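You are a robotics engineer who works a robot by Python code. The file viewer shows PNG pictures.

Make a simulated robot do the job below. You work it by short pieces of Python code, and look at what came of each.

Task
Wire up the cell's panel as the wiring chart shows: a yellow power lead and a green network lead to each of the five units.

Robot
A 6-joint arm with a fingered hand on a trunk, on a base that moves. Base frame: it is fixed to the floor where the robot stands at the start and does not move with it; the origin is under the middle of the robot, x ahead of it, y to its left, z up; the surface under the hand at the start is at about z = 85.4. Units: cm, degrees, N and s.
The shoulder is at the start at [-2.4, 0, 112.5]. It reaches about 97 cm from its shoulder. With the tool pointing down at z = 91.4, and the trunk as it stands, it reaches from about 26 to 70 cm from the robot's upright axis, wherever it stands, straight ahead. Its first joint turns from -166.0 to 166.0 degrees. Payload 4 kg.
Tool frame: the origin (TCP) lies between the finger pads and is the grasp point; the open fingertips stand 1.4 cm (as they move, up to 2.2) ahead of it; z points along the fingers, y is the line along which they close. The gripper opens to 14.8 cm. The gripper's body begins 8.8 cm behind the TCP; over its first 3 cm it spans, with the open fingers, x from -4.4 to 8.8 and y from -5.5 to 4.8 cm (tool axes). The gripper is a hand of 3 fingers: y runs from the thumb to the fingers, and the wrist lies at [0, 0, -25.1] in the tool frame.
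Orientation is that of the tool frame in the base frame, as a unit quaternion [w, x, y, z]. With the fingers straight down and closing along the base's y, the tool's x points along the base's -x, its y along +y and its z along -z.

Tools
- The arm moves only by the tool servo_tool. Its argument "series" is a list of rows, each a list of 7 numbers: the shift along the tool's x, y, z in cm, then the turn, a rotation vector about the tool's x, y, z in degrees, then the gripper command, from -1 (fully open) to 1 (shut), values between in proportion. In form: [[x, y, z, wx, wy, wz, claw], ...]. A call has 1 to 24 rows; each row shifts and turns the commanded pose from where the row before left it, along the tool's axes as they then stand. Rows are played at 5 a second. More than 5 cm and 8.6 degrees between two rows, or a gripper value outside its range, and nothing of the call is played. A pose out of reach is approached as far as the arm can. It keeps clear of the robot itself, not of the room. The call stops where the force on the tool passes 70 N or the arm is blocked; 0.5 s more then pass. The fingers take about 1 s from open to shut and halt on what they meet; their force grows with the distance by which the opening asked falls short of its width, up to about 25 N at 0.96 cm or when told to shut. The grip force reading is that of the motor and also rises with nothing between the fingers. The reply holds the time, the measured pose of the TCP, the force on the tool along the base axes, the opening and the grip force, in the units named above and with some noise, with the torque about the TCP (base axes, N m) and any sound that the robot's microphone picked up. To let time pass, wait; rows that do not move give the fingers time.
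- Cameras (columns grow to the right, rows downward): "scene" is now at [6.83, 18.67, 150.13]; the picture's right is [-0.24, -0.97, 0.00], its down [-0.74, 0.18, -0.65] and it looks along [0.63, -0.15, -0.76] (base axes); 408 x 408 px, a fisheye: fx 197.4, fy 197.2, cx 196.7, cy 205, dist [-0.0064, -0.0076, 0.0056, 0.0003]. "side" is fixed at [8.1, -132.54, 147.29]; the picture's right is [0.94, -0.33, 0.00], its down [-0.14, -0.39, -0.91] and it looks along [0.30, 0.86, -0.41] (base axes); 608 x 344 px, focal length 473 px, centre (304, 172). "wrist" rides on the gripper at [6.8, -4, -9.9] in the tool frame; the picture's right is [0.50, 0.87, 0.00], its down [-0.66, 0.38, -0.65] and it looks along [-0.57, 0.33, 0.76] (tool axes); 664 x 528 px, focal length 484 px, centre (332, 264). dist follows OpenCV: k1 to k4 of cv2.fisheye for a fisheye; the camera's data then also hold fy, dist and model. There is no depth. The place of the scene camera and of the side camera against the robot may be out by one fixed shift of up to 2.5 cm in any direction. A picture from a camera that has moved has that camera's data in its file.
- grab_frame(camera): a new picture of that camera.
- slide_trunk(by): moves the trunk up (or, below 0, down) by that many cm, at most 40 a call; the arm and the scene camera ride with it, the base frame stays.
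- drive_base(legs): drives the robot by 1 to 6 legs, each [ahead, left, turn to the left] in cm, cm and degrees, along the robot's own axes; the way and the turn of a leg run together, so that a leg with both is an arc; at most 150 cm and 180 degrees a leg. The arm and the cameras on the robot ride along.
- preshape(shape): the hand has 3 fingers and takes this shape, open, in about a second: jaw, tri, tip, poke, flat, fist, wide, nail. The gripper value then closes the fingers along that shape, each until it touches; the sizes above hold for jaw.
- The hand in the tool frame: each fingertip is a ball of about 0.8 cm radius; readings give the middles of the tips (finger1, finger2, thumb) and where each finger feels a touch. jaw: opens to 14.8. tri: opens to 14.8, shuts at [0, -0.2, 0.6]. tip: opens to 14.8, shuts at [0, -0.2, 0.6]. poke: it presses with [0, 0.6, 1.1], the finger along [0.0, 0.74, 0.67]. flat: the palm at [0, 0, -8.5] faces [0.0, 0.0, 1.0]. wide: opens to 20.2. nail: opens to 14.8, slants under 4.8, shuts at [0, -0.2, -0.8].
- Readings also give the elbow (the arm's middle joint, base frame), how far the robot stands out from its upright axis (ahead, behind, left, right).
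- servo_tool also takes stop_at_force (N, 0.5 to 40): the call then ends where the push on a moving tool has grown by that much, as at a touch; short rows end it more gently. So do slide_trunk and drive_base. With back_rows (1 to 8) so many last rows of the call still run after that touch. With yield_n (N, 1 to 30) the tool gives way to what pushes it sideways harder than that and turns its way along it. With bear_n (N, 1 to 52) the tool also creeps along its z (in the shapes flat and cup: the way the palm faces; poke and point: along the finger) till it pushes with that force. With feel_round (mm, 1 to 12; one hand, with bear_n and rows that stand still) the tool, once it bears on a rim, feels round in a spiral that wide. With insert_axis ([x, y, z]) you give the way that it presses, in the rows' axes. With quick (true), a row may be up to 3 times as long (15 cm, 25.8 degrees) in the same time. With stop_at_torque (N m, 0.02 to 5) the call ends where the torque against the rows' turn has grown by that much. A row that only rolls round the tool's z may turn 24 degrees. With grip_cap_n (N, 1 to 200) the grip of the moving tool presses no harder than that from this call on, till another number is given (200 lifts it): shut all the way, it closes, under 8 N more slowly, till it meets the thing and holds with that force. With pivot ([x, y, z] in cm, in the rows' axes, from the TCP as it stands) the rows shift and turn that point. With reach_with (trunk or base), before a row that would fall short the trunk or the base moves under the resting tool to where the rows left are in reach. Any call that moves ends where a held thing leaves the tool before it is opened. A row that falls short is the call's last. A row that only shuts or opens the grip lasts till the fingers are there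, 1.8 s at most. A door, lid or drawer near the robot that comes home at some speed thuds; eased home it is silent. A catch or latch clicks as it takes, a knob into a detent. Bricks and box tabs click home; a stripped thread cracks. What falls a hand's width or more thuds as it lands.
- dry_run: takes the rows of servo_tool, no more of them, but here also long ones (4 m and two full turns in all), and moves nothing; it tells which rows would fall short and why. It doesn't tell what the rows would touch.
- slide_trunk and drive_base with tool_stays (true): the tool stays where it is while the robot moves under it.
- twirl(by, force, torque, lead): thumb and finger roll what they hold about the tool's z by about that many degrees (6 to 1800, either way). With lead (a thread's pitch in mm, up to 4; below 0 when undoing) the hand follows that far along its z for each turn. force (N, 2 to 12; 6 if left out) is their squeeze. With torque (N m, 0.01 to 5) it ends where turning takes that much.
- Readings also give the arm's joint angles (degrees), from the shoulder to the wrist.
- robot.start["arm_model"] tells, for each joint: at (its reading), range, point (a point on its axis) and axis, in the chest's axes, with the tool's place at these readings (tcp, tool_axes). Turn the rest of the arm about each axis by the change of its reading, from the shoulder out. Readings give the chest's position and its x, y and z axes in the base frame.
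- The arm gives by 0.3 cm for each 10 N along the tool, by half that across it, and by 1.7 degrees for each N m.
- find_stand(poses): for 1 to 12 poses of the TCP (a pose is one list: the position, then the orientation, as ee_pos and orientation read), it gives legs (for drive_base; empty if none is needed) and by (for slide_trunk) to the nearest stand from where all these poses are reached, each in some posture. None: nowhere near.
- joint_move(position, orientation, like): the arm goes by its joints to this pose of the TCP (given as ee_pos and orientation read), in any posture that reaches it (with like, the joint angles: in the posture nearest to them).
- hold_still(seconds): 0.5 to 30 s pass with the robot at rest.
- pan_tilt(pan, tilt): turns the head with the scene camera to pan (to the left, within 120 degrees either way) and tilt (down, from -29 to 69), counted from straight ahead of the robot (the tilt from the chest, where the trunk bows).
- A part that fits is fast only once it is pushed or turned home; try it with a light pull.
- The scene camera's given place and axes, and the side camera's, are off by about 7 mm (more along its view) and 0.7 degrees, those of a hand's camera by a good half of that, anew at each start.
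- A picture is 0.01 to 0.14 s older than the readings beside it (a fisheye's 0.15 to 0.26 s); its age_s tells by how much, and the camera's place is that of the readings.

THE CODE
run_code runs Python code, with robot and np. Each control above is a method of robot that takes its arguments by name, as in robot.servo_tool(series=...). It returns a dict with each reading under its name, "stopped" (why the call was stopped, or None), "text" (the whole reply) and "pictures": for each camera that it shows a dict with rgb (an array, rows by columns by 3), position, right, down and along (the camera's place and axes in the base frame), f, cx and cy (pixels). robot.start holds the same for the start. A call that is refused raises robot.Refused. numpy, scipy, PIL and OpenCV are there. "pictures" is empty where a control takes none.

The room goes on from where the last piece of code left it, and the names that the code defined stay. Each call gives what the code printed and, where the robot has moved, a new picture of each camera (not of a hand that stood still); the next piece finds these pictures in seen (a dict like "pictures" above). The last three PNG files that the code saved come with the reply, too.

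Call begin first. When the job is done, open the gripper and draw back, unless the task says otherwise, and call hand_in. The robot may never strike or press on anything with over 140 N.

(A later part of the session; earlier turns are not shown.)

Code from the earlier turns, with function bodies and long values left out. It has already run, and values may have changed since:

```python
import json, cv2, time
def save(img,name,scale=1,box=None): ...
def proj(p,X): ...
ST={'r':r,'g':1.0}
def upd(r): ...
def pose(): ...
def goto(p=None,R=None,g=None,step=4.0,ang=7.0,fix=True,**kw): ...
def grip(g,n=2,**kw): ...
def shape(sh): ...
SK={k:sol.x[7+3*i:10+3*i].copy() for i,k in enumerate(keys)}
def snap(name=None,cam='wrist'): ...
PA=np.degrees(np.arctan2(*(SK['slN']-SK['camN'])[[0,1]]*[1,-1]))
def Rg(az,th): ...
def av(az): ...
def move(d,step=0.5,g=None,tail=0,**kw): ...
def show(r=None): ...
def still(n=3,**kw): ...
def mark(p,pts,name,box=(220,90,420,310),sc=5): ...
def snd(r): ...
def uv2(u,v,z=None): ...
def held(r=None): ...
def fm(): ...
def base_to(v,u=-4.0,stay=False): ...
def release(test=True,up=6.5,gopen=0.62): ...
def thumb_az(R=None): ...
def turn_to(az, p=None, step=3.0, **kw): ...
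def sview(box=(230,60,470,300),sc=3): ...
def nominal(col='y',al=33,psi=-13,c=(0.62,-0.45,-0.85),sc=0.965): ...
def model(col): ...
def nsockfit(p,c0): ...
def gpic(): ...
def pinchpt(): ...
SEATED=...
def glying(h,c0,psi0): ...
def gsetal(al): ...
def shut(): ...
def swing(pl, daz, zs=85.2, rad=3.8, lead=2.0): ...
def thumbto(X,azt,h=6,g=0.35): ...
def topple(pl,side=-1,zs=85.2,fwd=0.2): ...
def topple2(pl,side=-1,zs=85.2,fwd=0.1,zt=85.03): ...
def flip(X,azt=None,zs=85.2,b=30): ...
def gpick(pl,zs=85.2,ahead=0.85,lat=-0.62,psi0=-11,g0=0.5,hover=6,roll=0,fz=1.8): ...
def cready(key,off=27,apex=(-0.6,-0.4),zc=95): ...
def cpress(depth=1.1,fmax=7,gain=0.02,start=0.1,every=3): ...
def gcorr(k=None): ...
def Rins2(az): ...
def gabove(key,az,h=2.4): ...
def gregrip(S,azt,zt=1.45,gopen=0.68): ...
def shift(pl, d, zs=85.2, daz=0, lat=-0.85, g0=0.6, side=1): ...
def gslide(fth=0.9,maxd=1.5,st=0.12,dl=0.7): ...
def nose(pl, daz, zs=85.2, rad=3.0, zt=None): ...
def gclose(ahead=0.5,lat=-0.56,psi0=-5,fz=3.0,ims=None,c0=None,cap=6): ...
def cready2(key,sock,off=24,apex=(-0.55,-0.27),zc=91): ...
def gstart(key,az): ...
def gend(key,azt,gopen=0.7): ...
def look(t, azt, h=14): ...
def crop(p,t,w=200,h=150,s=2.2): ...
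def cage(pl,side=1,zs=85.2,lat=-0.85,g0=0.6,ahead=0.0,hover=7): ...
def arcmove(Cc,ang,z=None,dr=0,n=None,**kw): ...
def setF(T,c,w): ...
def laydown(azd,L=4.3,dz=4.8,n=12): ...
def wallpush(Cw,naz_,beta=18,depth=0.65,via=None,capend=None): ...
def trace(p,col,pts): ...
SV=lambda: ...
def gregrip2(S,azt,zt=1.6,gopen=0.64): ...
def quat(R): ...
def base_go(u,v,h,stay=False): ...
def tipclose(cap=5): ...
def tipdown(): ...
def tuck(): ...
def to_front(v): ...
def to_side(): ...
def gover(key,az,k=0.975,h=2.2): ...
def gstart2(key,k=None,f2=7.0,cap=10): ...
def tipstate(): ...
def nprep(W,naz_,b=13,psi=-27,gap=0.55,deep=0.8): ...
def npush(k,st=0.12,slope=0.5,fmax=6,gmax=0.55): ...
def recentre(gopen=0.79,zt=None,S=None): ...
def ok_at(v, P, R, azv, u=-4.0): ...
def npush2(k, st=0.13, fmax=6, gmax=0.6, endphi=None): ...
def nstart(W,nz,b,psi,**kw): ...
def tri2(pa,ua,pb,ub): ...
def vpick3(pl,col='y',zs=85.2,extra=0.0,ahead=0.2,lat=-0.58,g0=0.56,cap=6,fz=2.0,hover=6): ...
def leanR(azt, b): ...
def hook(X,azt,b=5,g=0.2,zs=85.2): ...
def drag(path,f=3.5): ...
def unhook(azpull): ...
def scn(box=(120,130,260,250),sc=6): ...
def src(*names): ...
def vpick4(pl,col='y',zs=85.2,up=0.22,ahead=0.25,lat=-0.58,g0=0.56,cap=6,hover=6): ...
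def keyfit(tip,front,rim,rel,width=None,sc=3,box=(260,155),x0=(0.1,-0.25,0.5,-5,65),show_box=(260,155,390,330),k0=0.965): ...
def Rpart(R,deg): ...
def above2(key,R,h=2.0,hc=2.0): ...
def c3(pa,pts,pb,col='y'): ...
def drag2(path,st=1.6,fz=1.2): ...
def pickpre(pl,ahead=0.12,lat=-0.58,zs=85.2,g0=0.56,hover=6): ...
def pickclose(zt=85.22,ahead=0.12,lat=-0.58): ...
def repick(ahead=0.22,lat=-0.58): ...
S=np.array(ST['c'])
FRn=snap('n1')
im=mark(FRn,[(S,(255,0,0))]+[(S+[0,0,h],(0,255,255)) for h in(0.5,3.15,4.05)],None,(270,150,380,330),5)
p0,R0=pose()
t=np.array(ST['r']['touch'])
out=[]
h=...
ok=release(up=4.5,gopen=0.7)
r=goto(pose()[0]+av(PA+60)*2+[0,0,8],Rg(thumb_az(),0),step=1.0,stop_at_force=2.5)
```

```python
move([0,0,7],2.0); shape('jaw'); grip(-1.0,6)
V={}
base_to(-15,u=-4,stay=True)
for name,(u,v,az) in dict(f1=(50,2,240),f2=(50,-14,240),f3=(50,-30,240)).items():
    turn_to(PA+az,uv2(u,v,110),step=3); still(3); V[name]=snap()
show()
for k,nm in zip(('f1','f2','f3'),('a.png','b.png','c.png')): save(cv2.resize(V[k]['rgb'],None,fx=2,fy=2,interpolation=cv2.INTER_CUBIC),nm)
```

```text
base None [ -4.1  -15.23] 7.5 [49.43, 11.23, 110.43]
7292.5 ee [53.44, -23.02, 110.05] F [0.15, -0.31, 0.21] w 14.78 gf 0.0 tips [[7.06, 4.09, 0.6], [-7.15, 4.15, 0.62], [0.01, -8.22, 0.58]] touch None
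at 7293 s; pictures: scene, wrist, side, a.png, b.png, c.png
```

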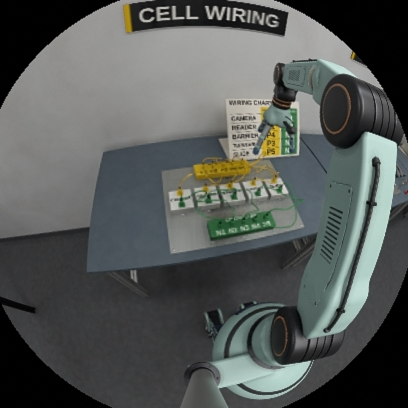

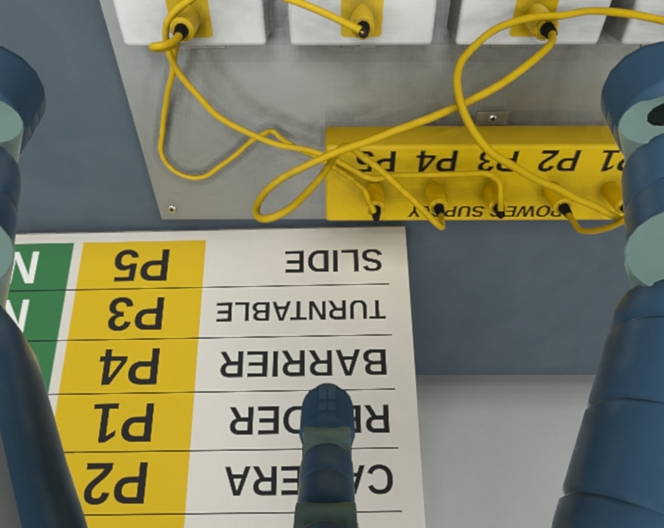

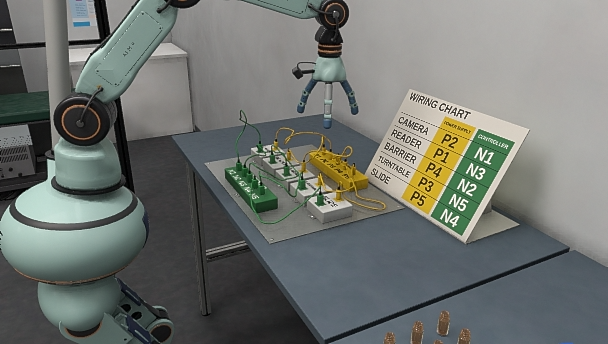

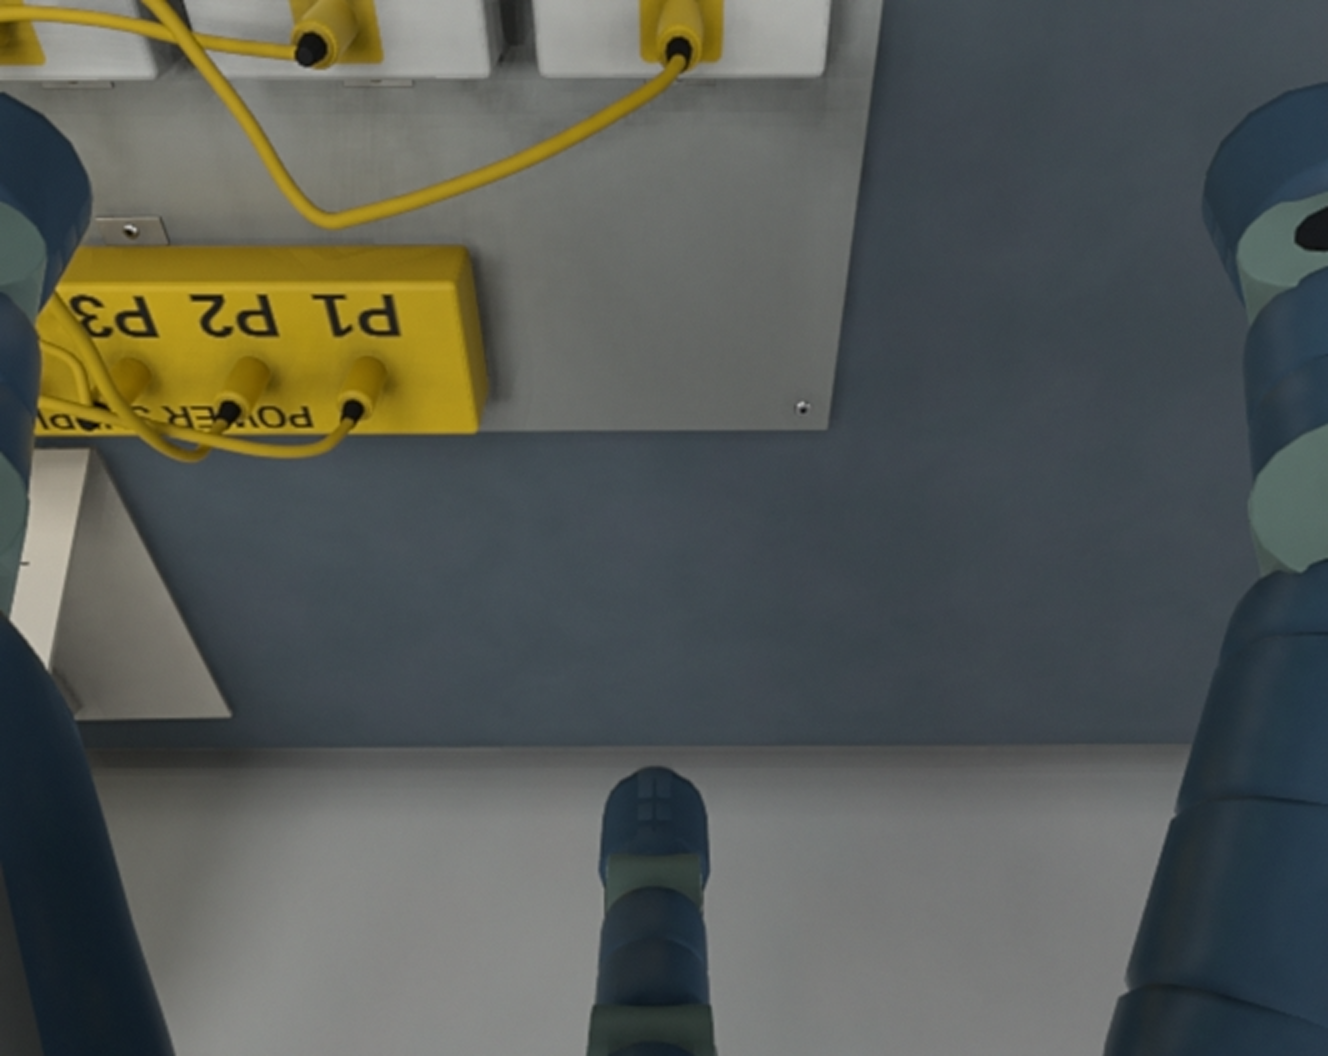

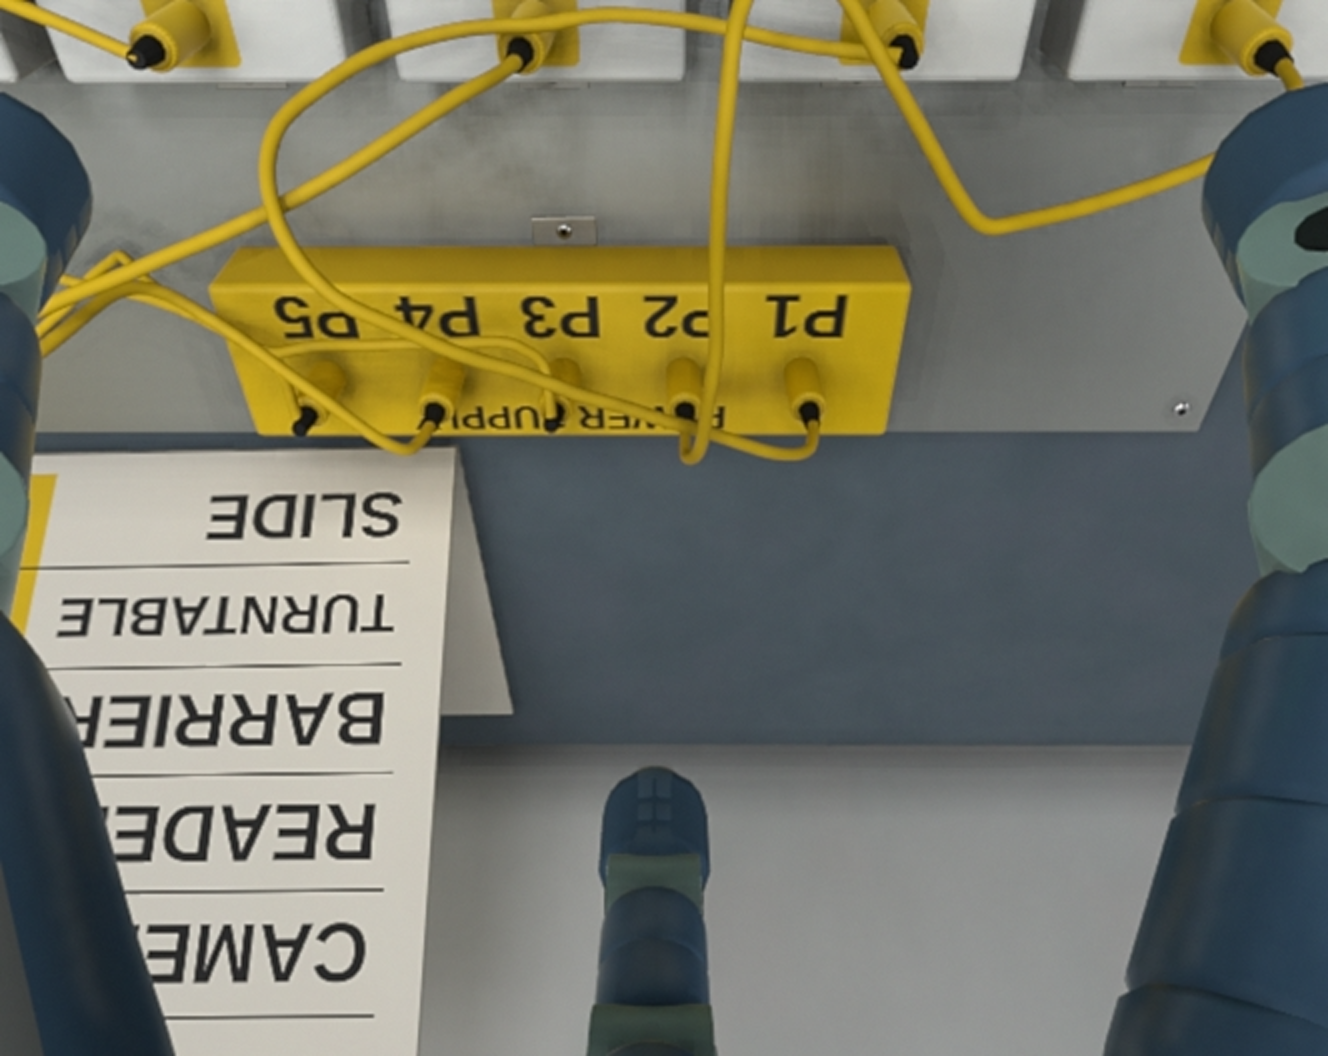

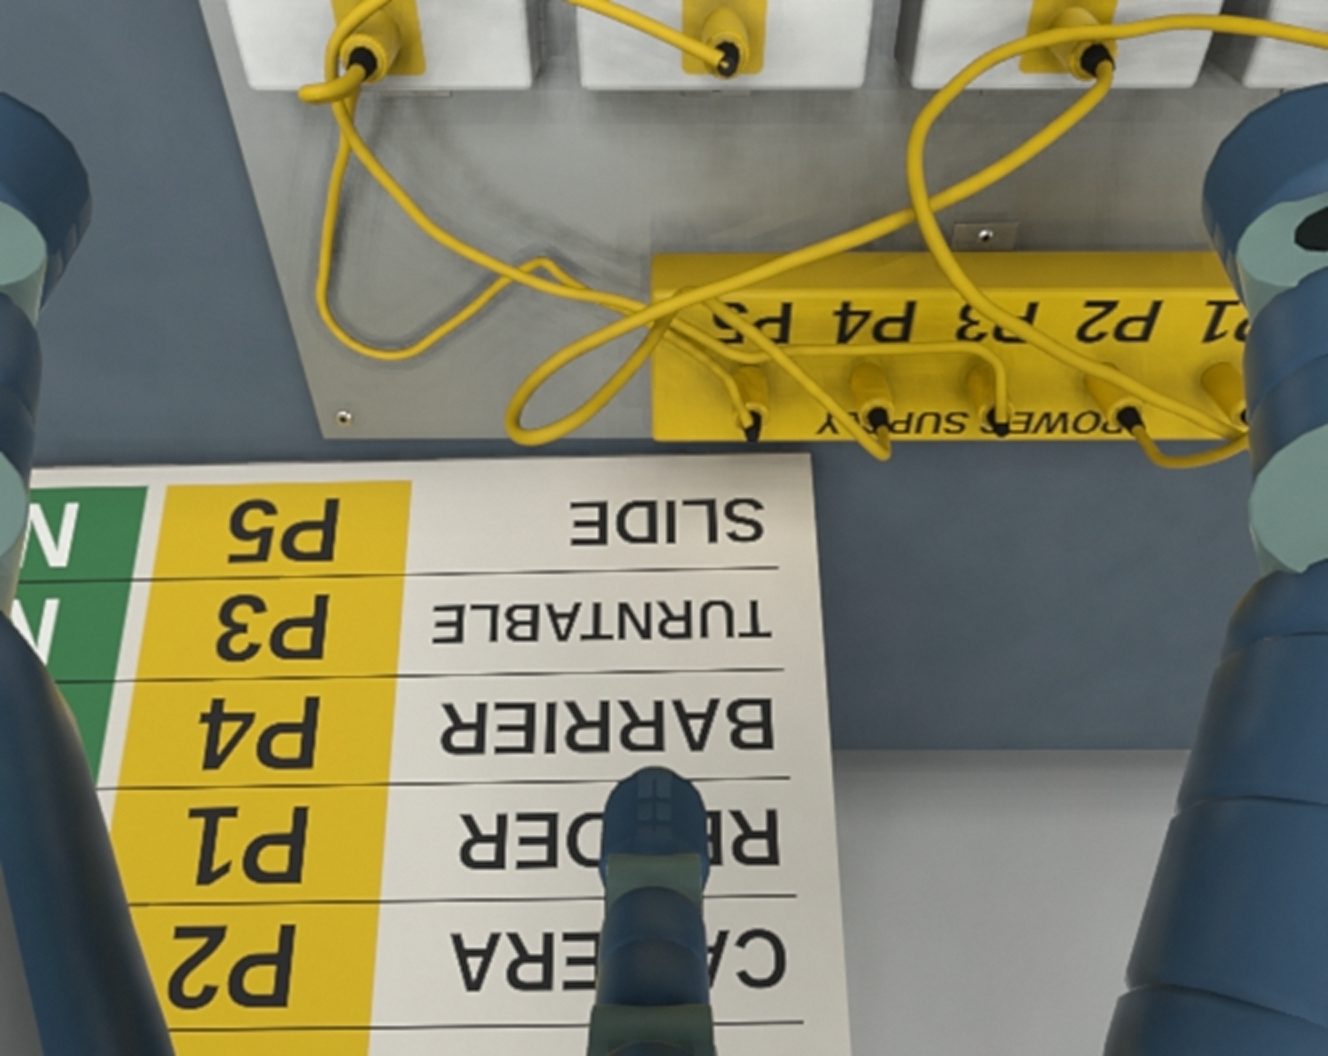

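```python
turn_to(PA+150,uv2(50,-14,111),step=3)
for name,(u,v,az) in dict(r1=(52,-4,60),r2=(52,-18,60),r3=(52,-32,60)).items():
    turn_to(PA+az,uv2(u,v,111),step=3); still(3); V[name]=snap()
show()
for k,nm in zip(('r1','r2','r3'),('a.png','b.png','c.png')): save(cv2.resize(V[k]['rgb'][:440],None,fx=2,fy=2,interpolation=cv2.INTER_CUBIC),nm)
```

```text
goto err 0.42348680874788086 0.09843972708896868
goto err 0.42228504494530844 0.48899528720364066
7303.6 ee [56.11, -24.87, 110.77] F [0.25, 0.09, -0.18] w 14.78 gf 0.1 tips [[7.06, 4.09, 0.6], [-7.15, 4.15, 0.62], [0.01, -8.22, 0.58]] touch None
at 7304 s; pictures: scene, wrist, side, a.png, b.png, c.png
```

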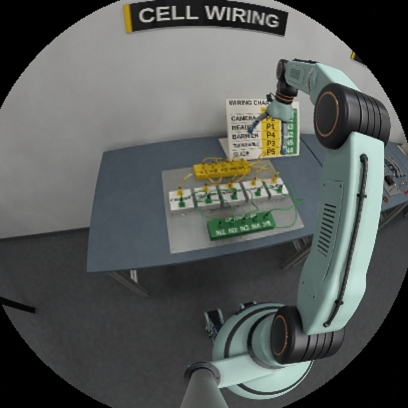

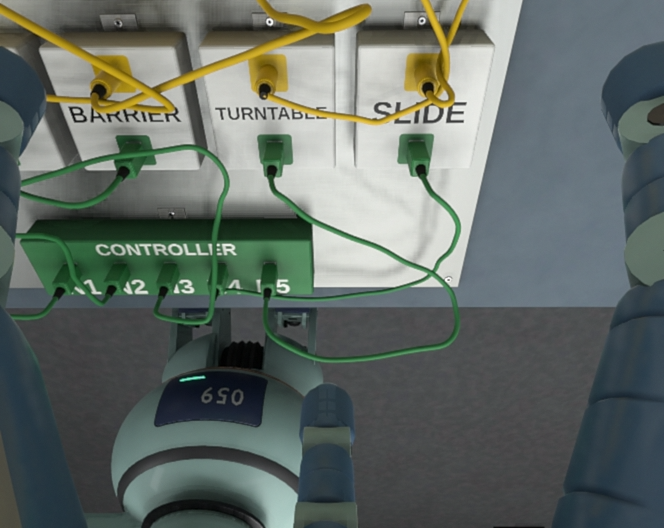

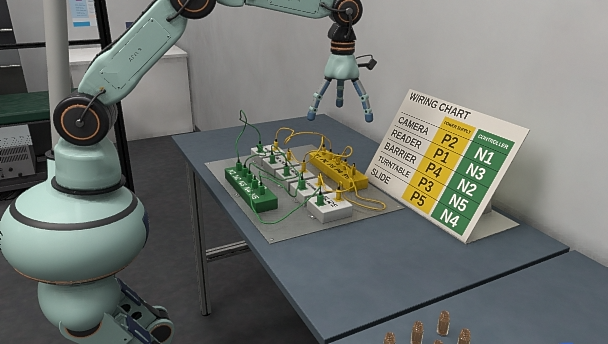

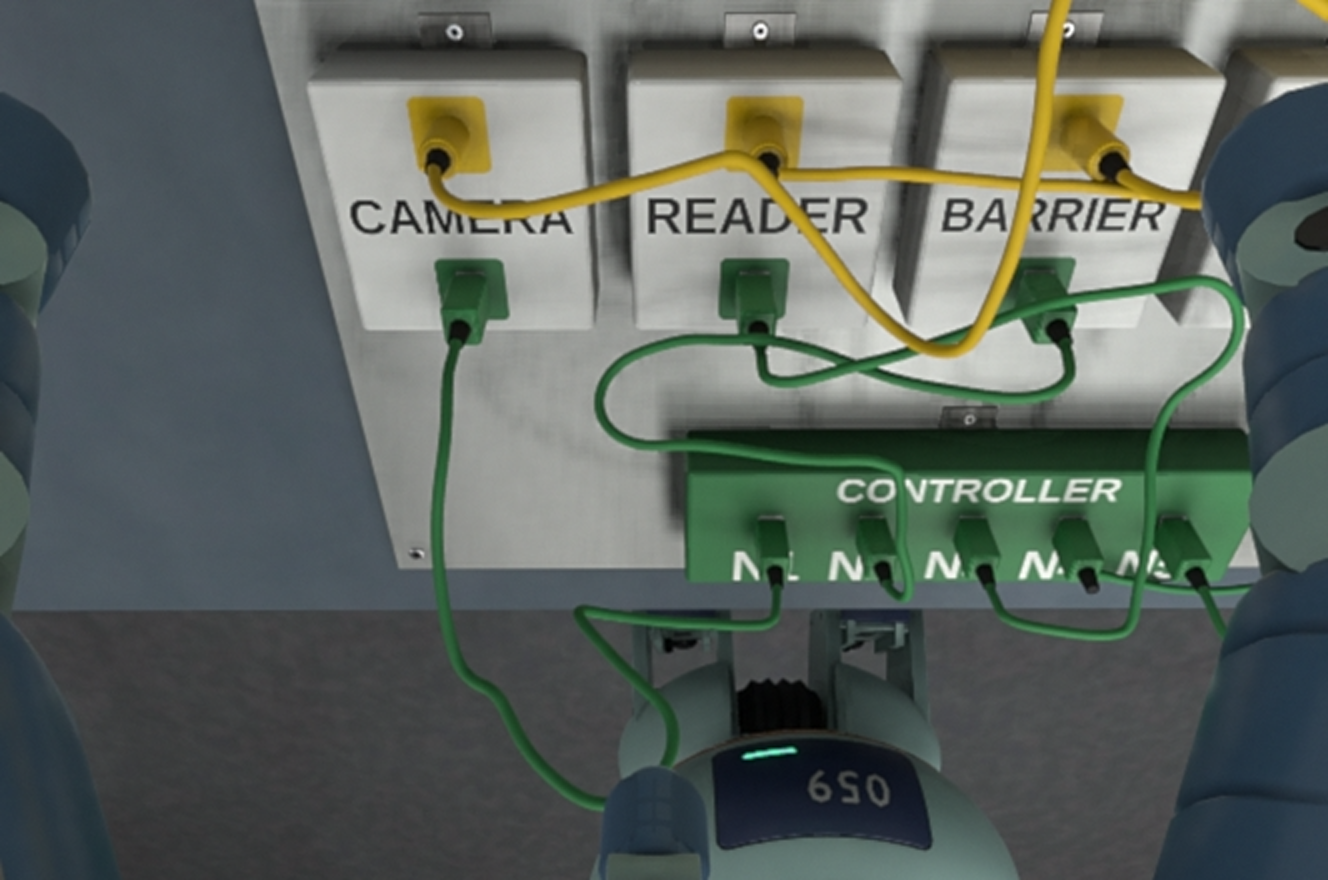

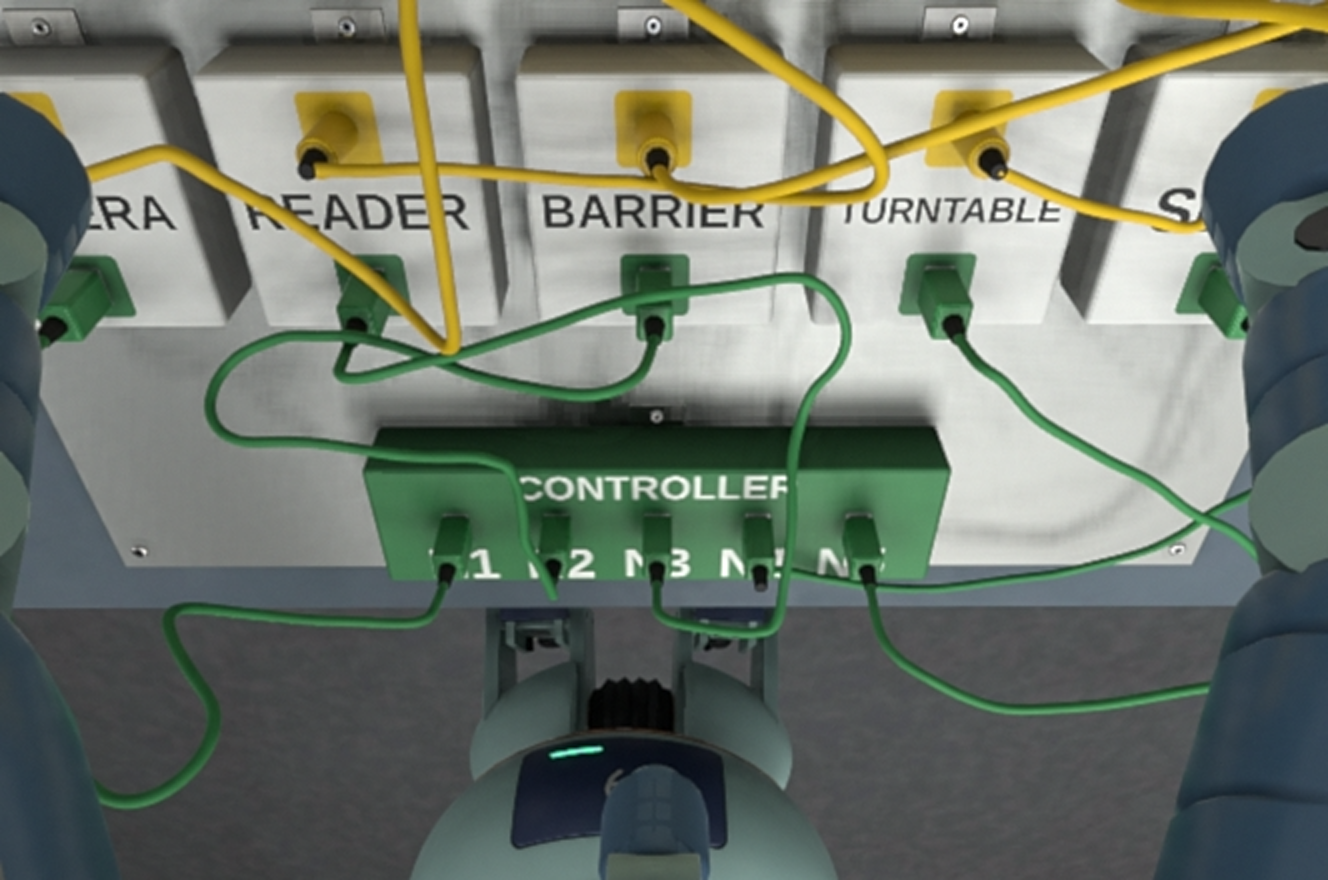

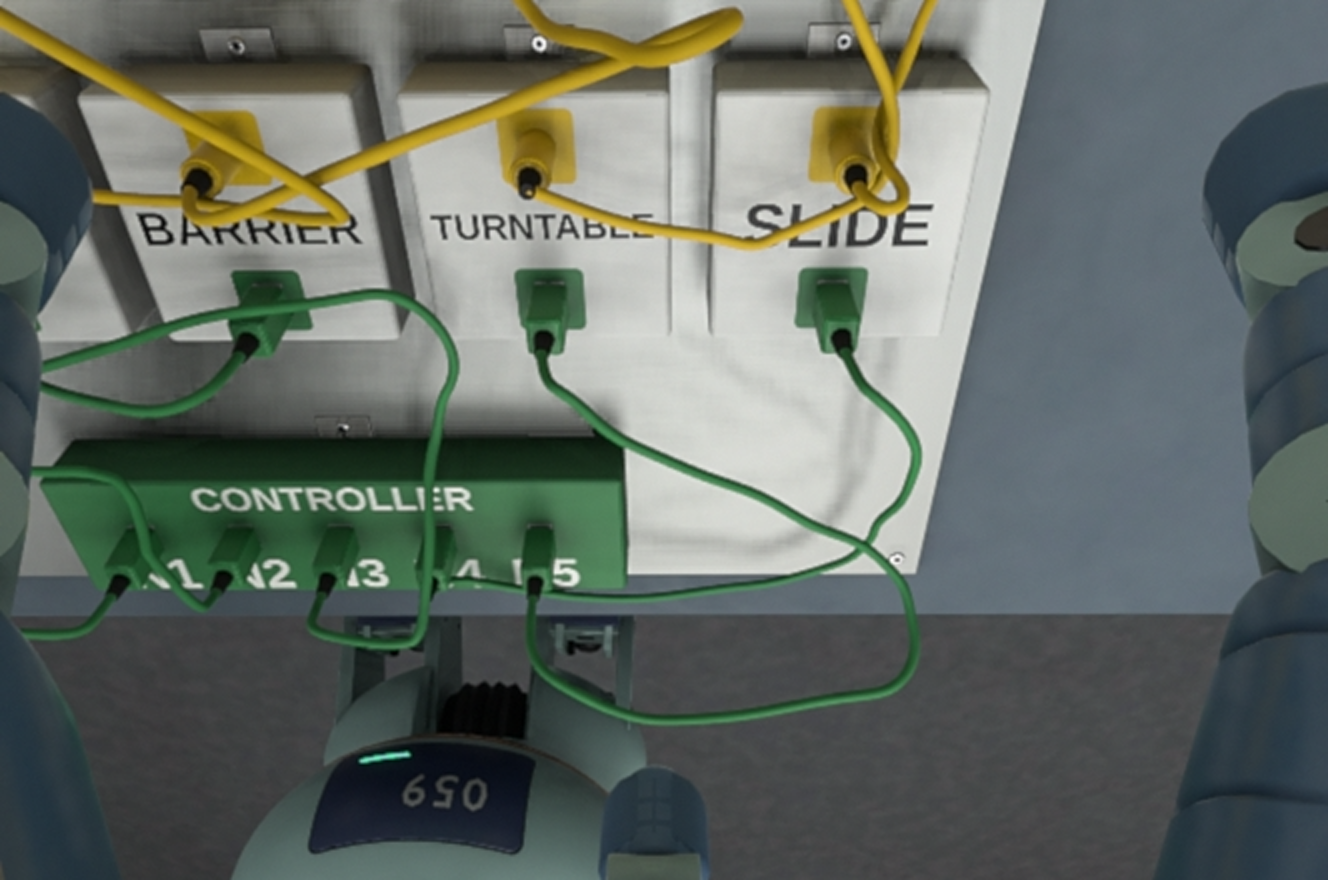

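```python
turn_to(PA+150,uv2(46,-22,112),step=3)
for name,(u,v,az) in dict(g3=(34,-30,240),g2=(34,-18,240),g1=(34,-3,240)).items():
    r=turn_to(PA+az,uv2(u,v,112),step=3,stop_at_force=4); still(3); V[name]=snap()
def collar(p,key):
    zc=88.76+(3.15 if (key[0]=='P' or key[-1]=='P') else 2.95); X=np.r_[SK[key][:2],zc]
    if (X-p['position'])@p['along']<5: return None
    q=proj(p,X)[0]
    if not(14<q[0]<650 and 14<q[1]<514): return None
    x0,y0=int(q[0])-13,int(q[1])-13; c=p['rgb'][y0:y0+27,x0:x0+27].astype(int)
    m=((c.max(2)<52)&(c.max(2)-c.min(2)<16)).astype(np.uint8); k,lab,st,cen=cv2.connectedComponentsWithStats(m)
    if k<2: return None
    j=1+np.argmax(st[1:,4]); d=np.linalg.norm(X-p['position']); a=st[j,4]*(d/484)**2
    return (cen[j]+[x0,y0]) if 0.35<a<1.0 else None
for key in ['camP','rdP','baP','ttP','slP','P1','P2','P3','P4','P5','camN','rdN','baN','ttN','slN','N1','N2','N3','N4','N5']:
    A_=np.zeros((3,3)); b_=np.zeros(3); nn=0
    for p in V.values():
        u_=collar(p,key)
        if u_ is None: continue
        d=p['along']+p['right']*(u_[0]-p['cx'])/p['f']+p['down']*(u_[1]-p['cy'])/p['f']; d/=np.linalg.norm(d); M_=np.eye(3)-np.outer(d,d); A_+=M_; b_+=M_@p['position']; nn+=1
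    if nn>=2: X=np.linalg.solve(A_,b_); print(key,nn,'height %.2f'%(X[2]-88.76),'offset',np.round(X[:2]-SK[key][:2],2))
    else: print(key,nn)
for k,nm in zip(('g1','g2'),('a.png','b.png')): save(cv2.resize(V[k]['rgb'][:330],None,fx=2,fy=2,interpolation=cv2.INTER_CUBIC),nm)
```

```text
goto err 0.30725600222843935 0.45884459872335903
camP 2 height 2.86 offset [ 0.29 -0.09]
rdP 2 height 2.96 offset [0.06 0.16]
baP 2 height 2.68 offset [ 0.08 -0.12]
ttP 1
slP 0
P1 1
P2 1
P3 0
P4 0
P5 0
camN 2 height 3.01 offset [0.16 0.06]
rdN 1
baN 4 height 2.92 offset [0.   0.05]
ttN 1
slN 2 height 2.87 offset [ 0.02 -0.06]
N1 3 height 2.84 offset [-0.05  0.12]
N2 2 height 2.86 offset [0.19 0.04]
N3 2 height 2.78 offset [-0.1   0.06]
N4 2 height 3.02 offset [-0.04  0.27]
N5 1
at 7327 s; pictures: scene, wrist, side, a.png, b.png
```

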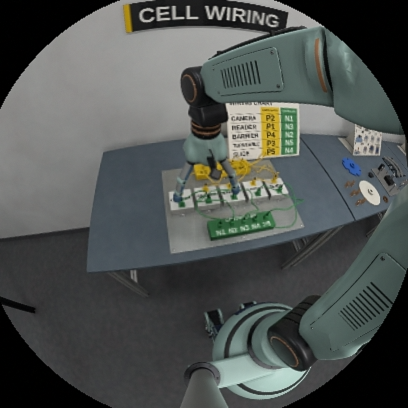

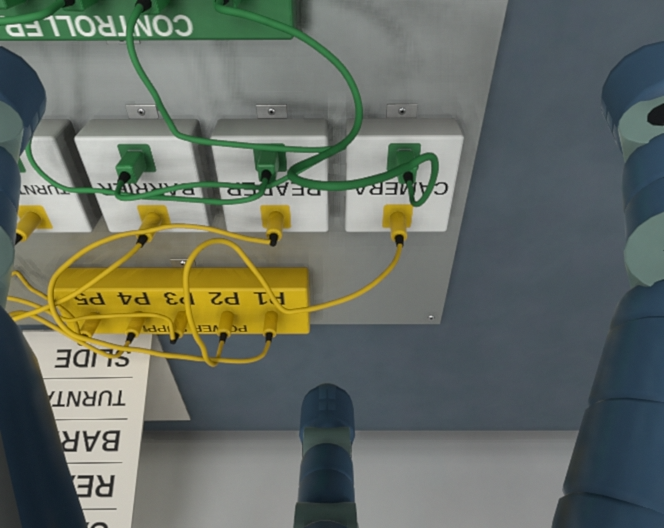

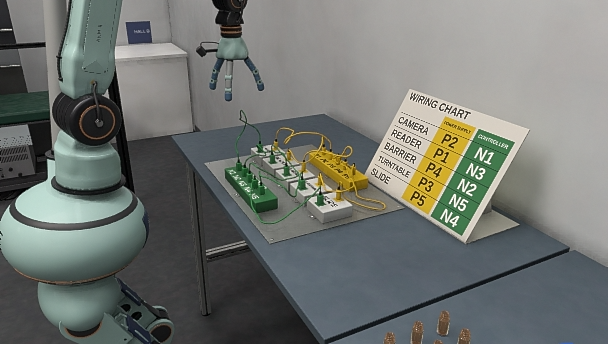

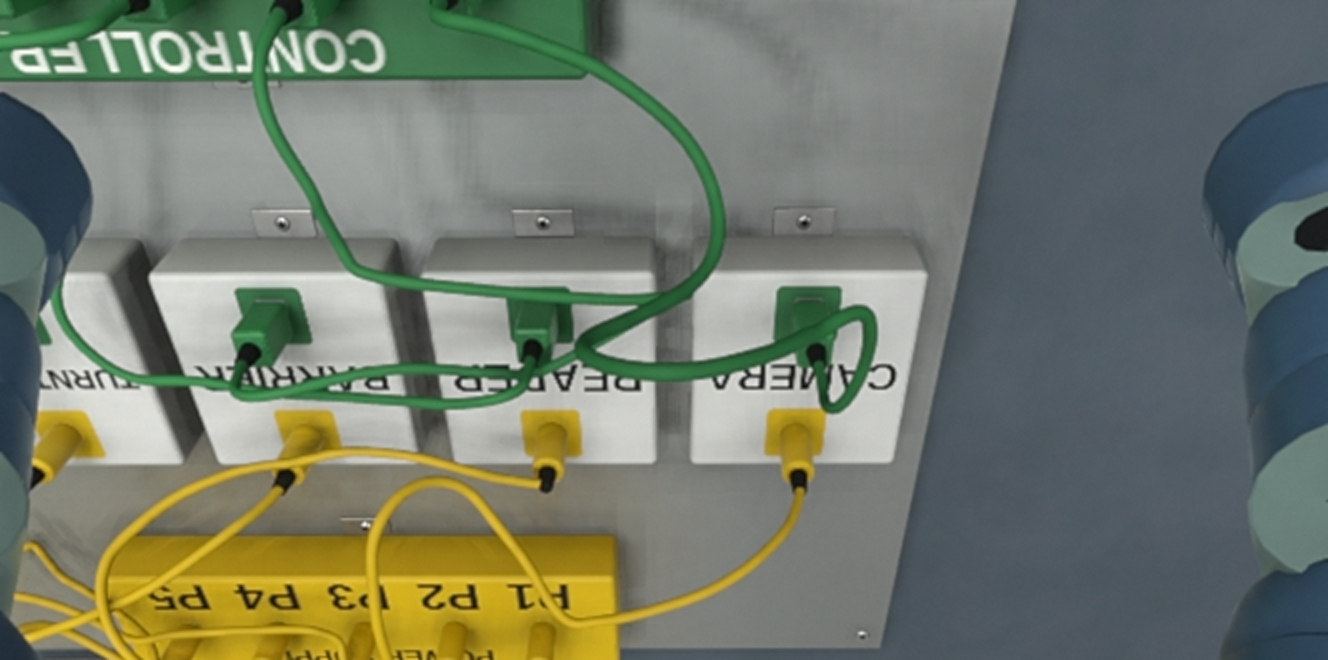

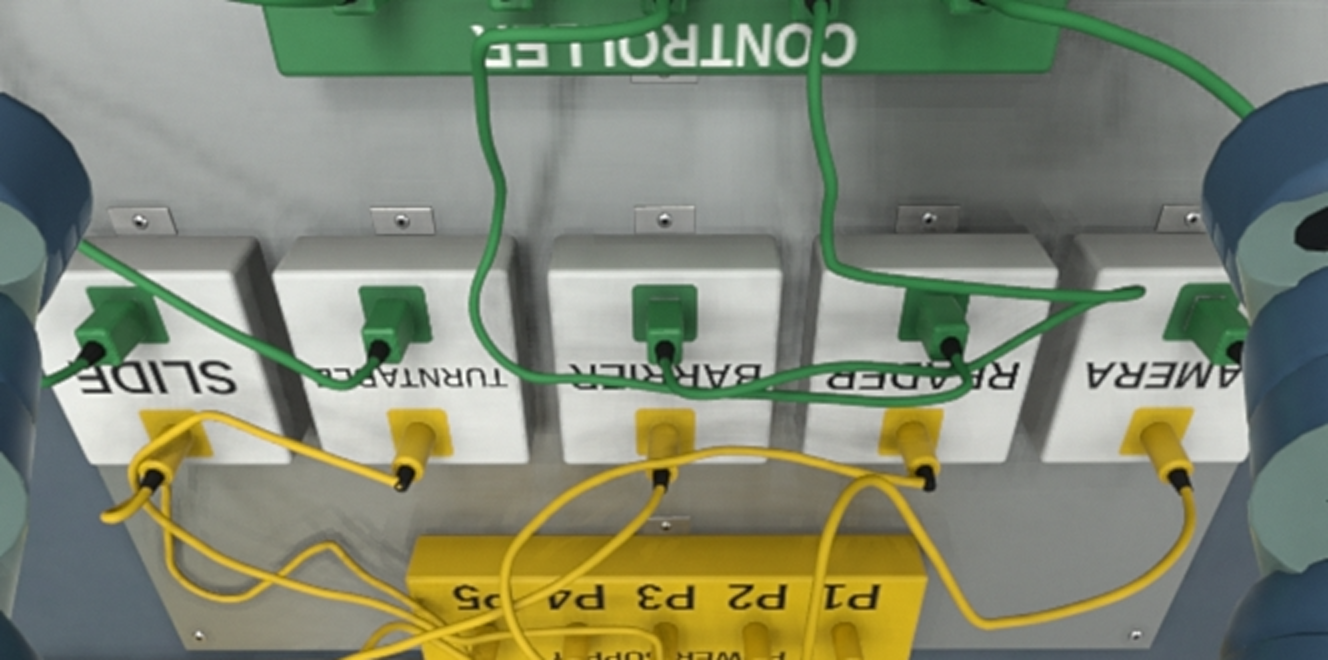

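```python
turn_to(PA+240,uv2(34,-25,112),step=3); turn_to(PA+290,uv2(27,-33,108),step=2.5,stop_at_force=4); still(3); V['h']=snap()
def collar(p,key):
    zc=88.76+3.0; X=np.r_[SK[key][:2],zc]
    if (X-p['position'])@p['along']<5: return None
    q=proj(p,X)[0]
    if not(12<q[0]<652 and 12<q[1]<516): return None
    x0,y0=int(q[0])-11,int(q[1])-11; c=p['rgb'][y0:y0+23,x0:x0+23].astype(int)
    m=((c.max(2)<62)&(c.max(2)-c.min(2)<26)).astype(np.uint8); k,lab,st,cen=cv2.connectedComponentsWithStats(m)
    if k<2: return None
    j=1+np.argmax(st[1:,4]); d=np.linalg.norm(X-p['position']); a=st[j,4]*(d/484)**2
    return (cen[j]+[x0,y0]) if 0.2<a<0.9 else None
for key in ['camP','rdP','baP','ttP','slP','P1','P2','P3','P4','P5','camN','rdN','baN','ttN','slN','N1','N2','N3','N4','N5']:
    A_=np.zeros((3,3)); b_=np.zeros(3); nn=0
    for p in V.values():
        u_=collar(p,key)
        if u_ is None: continue
        d=p['along']+p['right']*(u_[0]-p['cx'])/p['f']+p['down']*(u_[1]-p['cy'])/p['f']; d/=np.linalg.norm(d); M_=np.eye(3)-np.outer(d,d); A_+=M_; b_+=M_@p['position']; nn+=1
    if nn>=2: X=np.linalg.solve(A_,b_); print(key,nn,'height %.2f'%(X[2]-88.76),'offset',np.round(X[:2]-SK[key][:2],2))
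    else: print(key,nn)
q=proj(V['h'],SK['N4']+[0,0,2])[0].astype(int); print(q); x0,y0=max(0,q[0]-130),max(0,q[1]-90)
save(cv2.resize(V['h']['rgb'][y0:y0+200,x0:x0+260],None,fx=4,fy=4,interpolation=cv2.INTER_CUBIC),'a.png')
```

```text
goto err 0.3937614486735475 0.24947068178948636
camP 6 height 2.92 offset [ 0.25 -0.1 ]
rdP 6 height 3.01 offset [0.08 0.15]
baP 9 height 2.91 offset [ 0.19 -0.1 ]
ttP 8 height 2.91 offset [0.11 0.04]
slP 5 height 2.90 offset [0.15 0.2 ]
P1 6 height 3.08 offset [-0.15  0.02]
P2 7 height 3.07 offset [-0.11  0.07]
P3 1
P4 5 height 3.09 offset [-0.08  0.01]
P5 1
camN 5 height 2.93 offset [0.06 0.06]
rdN 5 height 2.73 offset [0.02 0.12]
baN 7 height 2.91 offset [0.01 0.08]
ttN 5 height 2.74 offset [0.   0.05]
slN 4 height 2.83 offset [-0.03 -0.04]
N1 4 height 2.90 offset [-0.    0.12]
N2 4 height 2.87 offset [0.27 0.05]
N3 4 height 2.85 offset [0.   0.09]
N4 3 height 2.97 offset [-0.08  0.23]
N5 4 height 2.91 offset [-0.11 -0.02]
[371 222]
at 7334 s; pictures: scene, wrist, side, a.png
```

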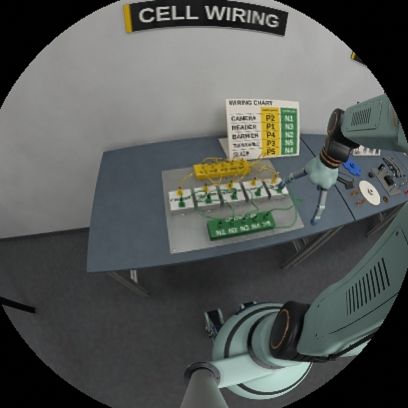

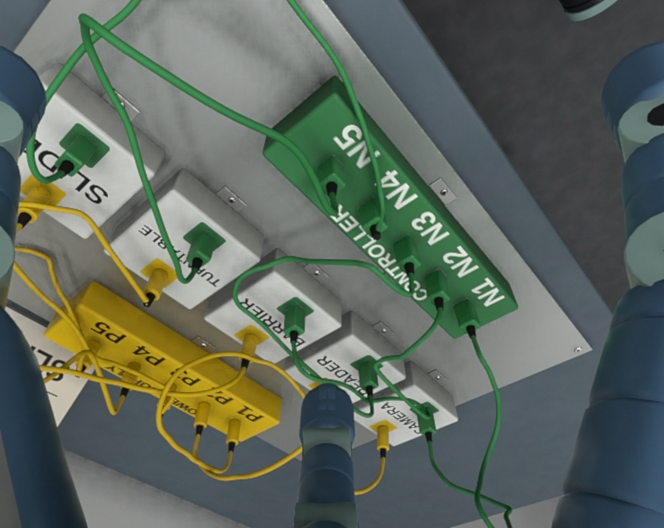

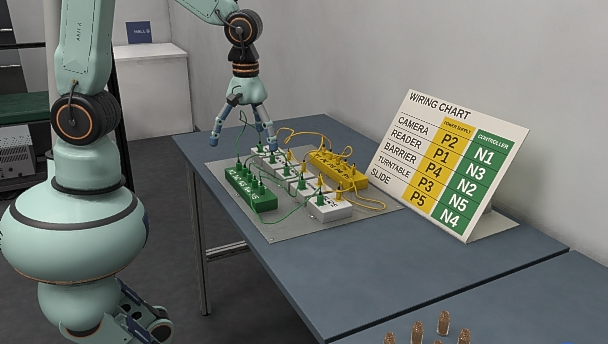

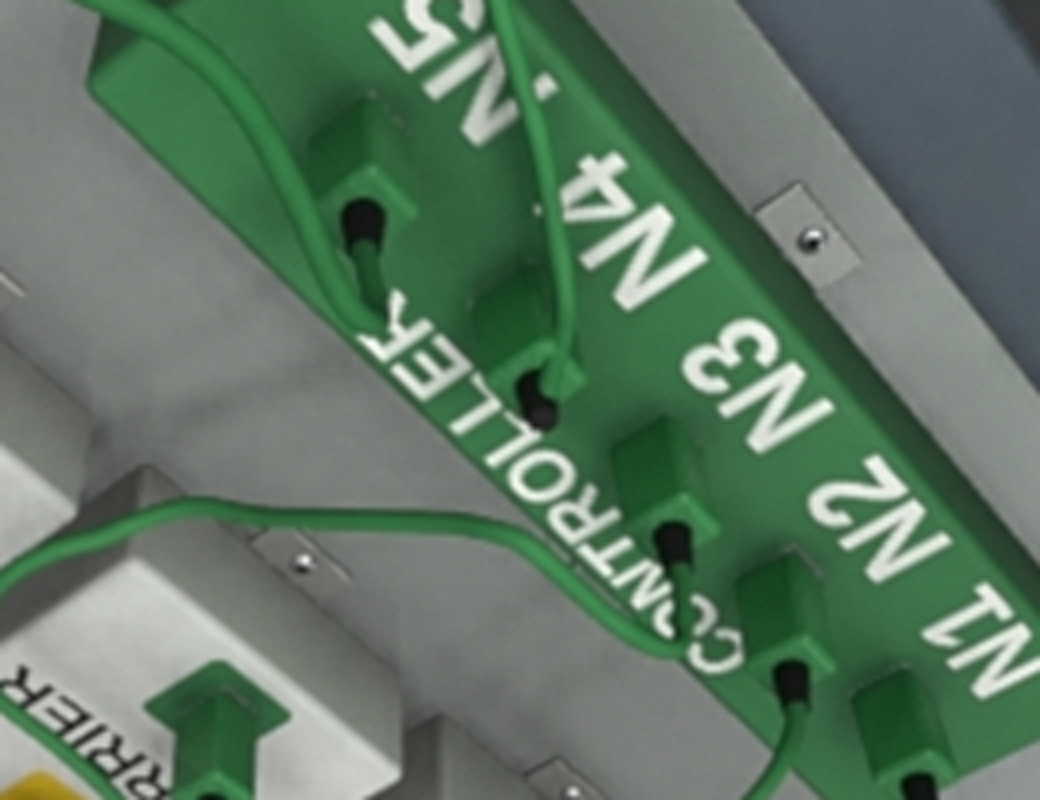

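```python
goto(uv2(30,-33,118),pose()[1],step=2.5,stop_at_force=5)
base_to(-15,u=-16)
r=upd(robot.hold_still(seconds=8)); print(snd(r)); show()
save(sview((180,70,420,250),5),'b.png')
p=V['f2']; q=proj(p,SK['P3']+[0,0,1.5])[0].astype(int); save(cv2.resize(p['rgb'][q[1]-45:q[1]+45,q[0]-160:q[0]+160],None,fx=4,fy=4,interpolation=cv2.INTER_CUBIC),'a.png')
```

```text
base None [-15.92 -14.8 ] 7.5 [22.14, -29.97, 117.98]
[]
7348.3 ee [22.28, -29.95, 117.95] F [0.02, -0.03, -0.06] w 14.78 gf 0.1 tips [[7.06, 4.09, 0.6], [-7.15, 4.15, 0.62], [0.01, -8.22, 0.58]] touch None
at 7348 s; pictures: scene, wrist, side, b.png, a.png
```

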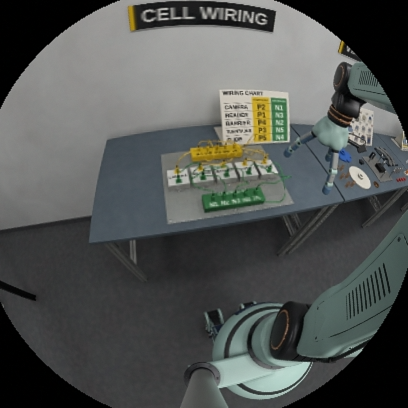

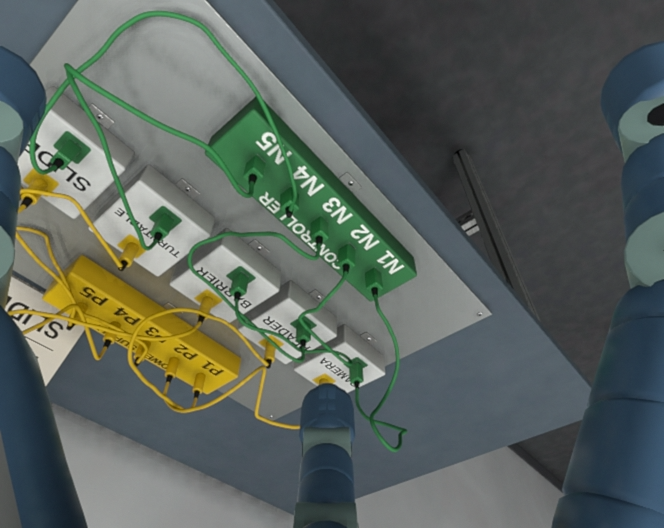

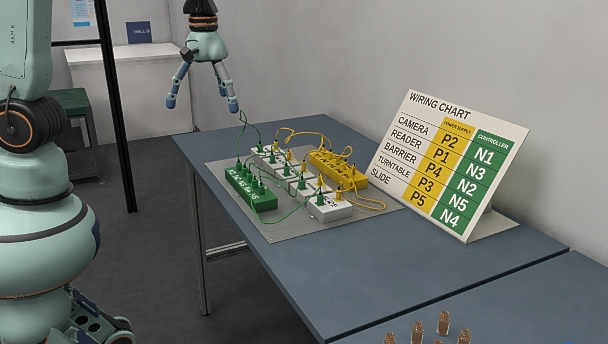

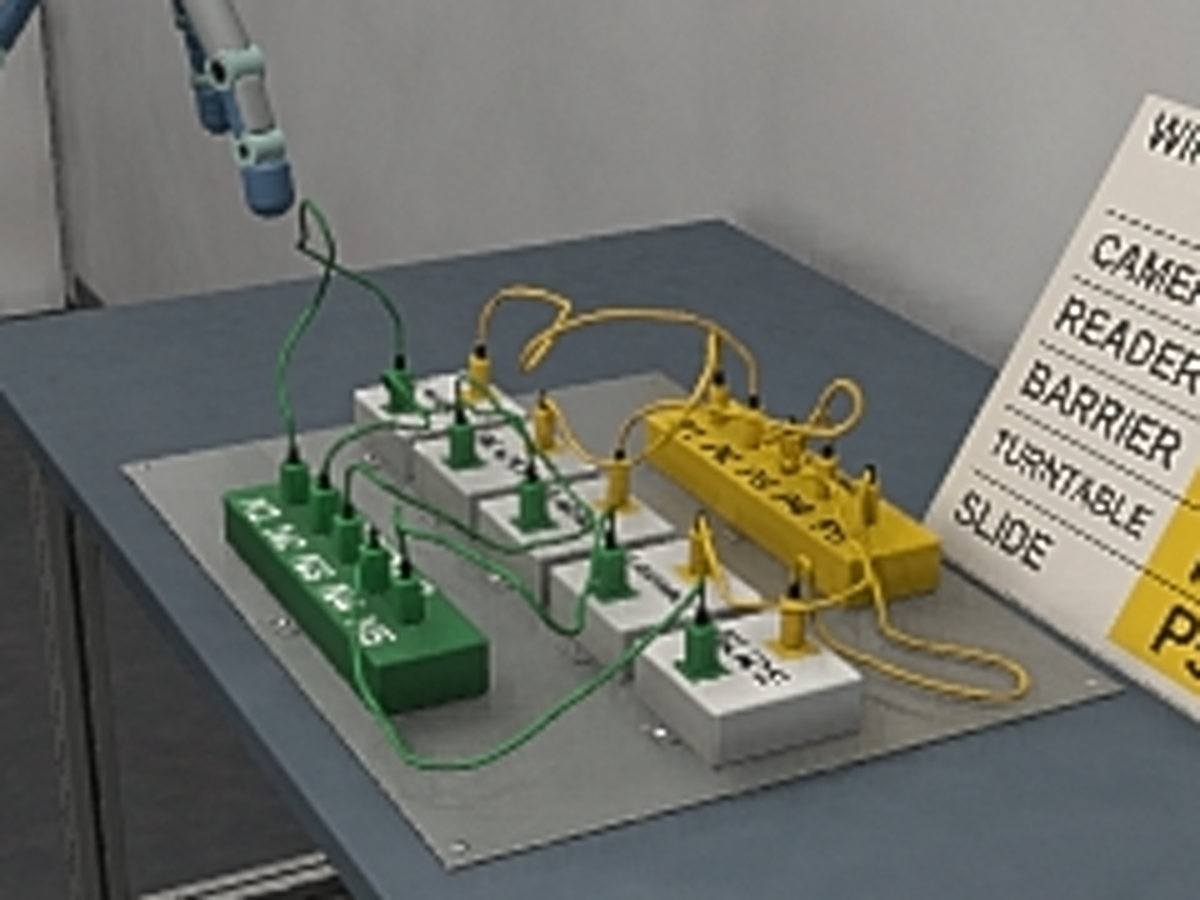

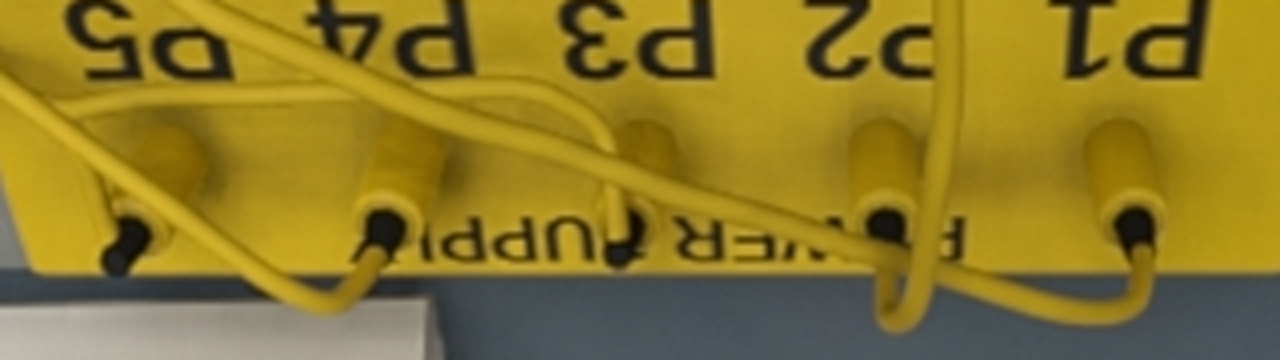

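```python
M=model('y'); rows=[]
for key in('P2','P3','P4','P5'):
    row=[]
    for vk in('f2','f3','g2','g3','h'):
        p=V[vk]; S0=SK[key]; q=proj(p,S0+[0,0,1.8])[0]; x0,y0=int(q[0])-24,int(q[1])-24
        if x0<0 or y0<0 or x0>615 or y0>479: row.append(np.zeros((288,288,3),np.uint8)); continue
        im=cv2.resize(p['rgb'][y0:y0+48,x0:x0+48],None,fx=6,fy=6,interpolation=cv2.INTER_CUBIC).copy()
        for part in('body','rel'):
            P=M[part]*[1,1,-1]+[0,0,1.32]+S0; U=((proj(p,P)-[x0,y0]+0.5)*6-0.5).astype(np.float32)
            cv2.polylines(im,[cv2.convexHull(U).round().astype(np.int32)],True,(255,0,255),1,cv2.LINE_AA)
        cv2.putText(im,key,(5,20),0,0.7,(255,0,0),2); row.append(im)
    rows.append(np.hstack(row))
save(np.vstack(rows),'a.png')
```

```text
at 7348 s; pictures: a.png
```

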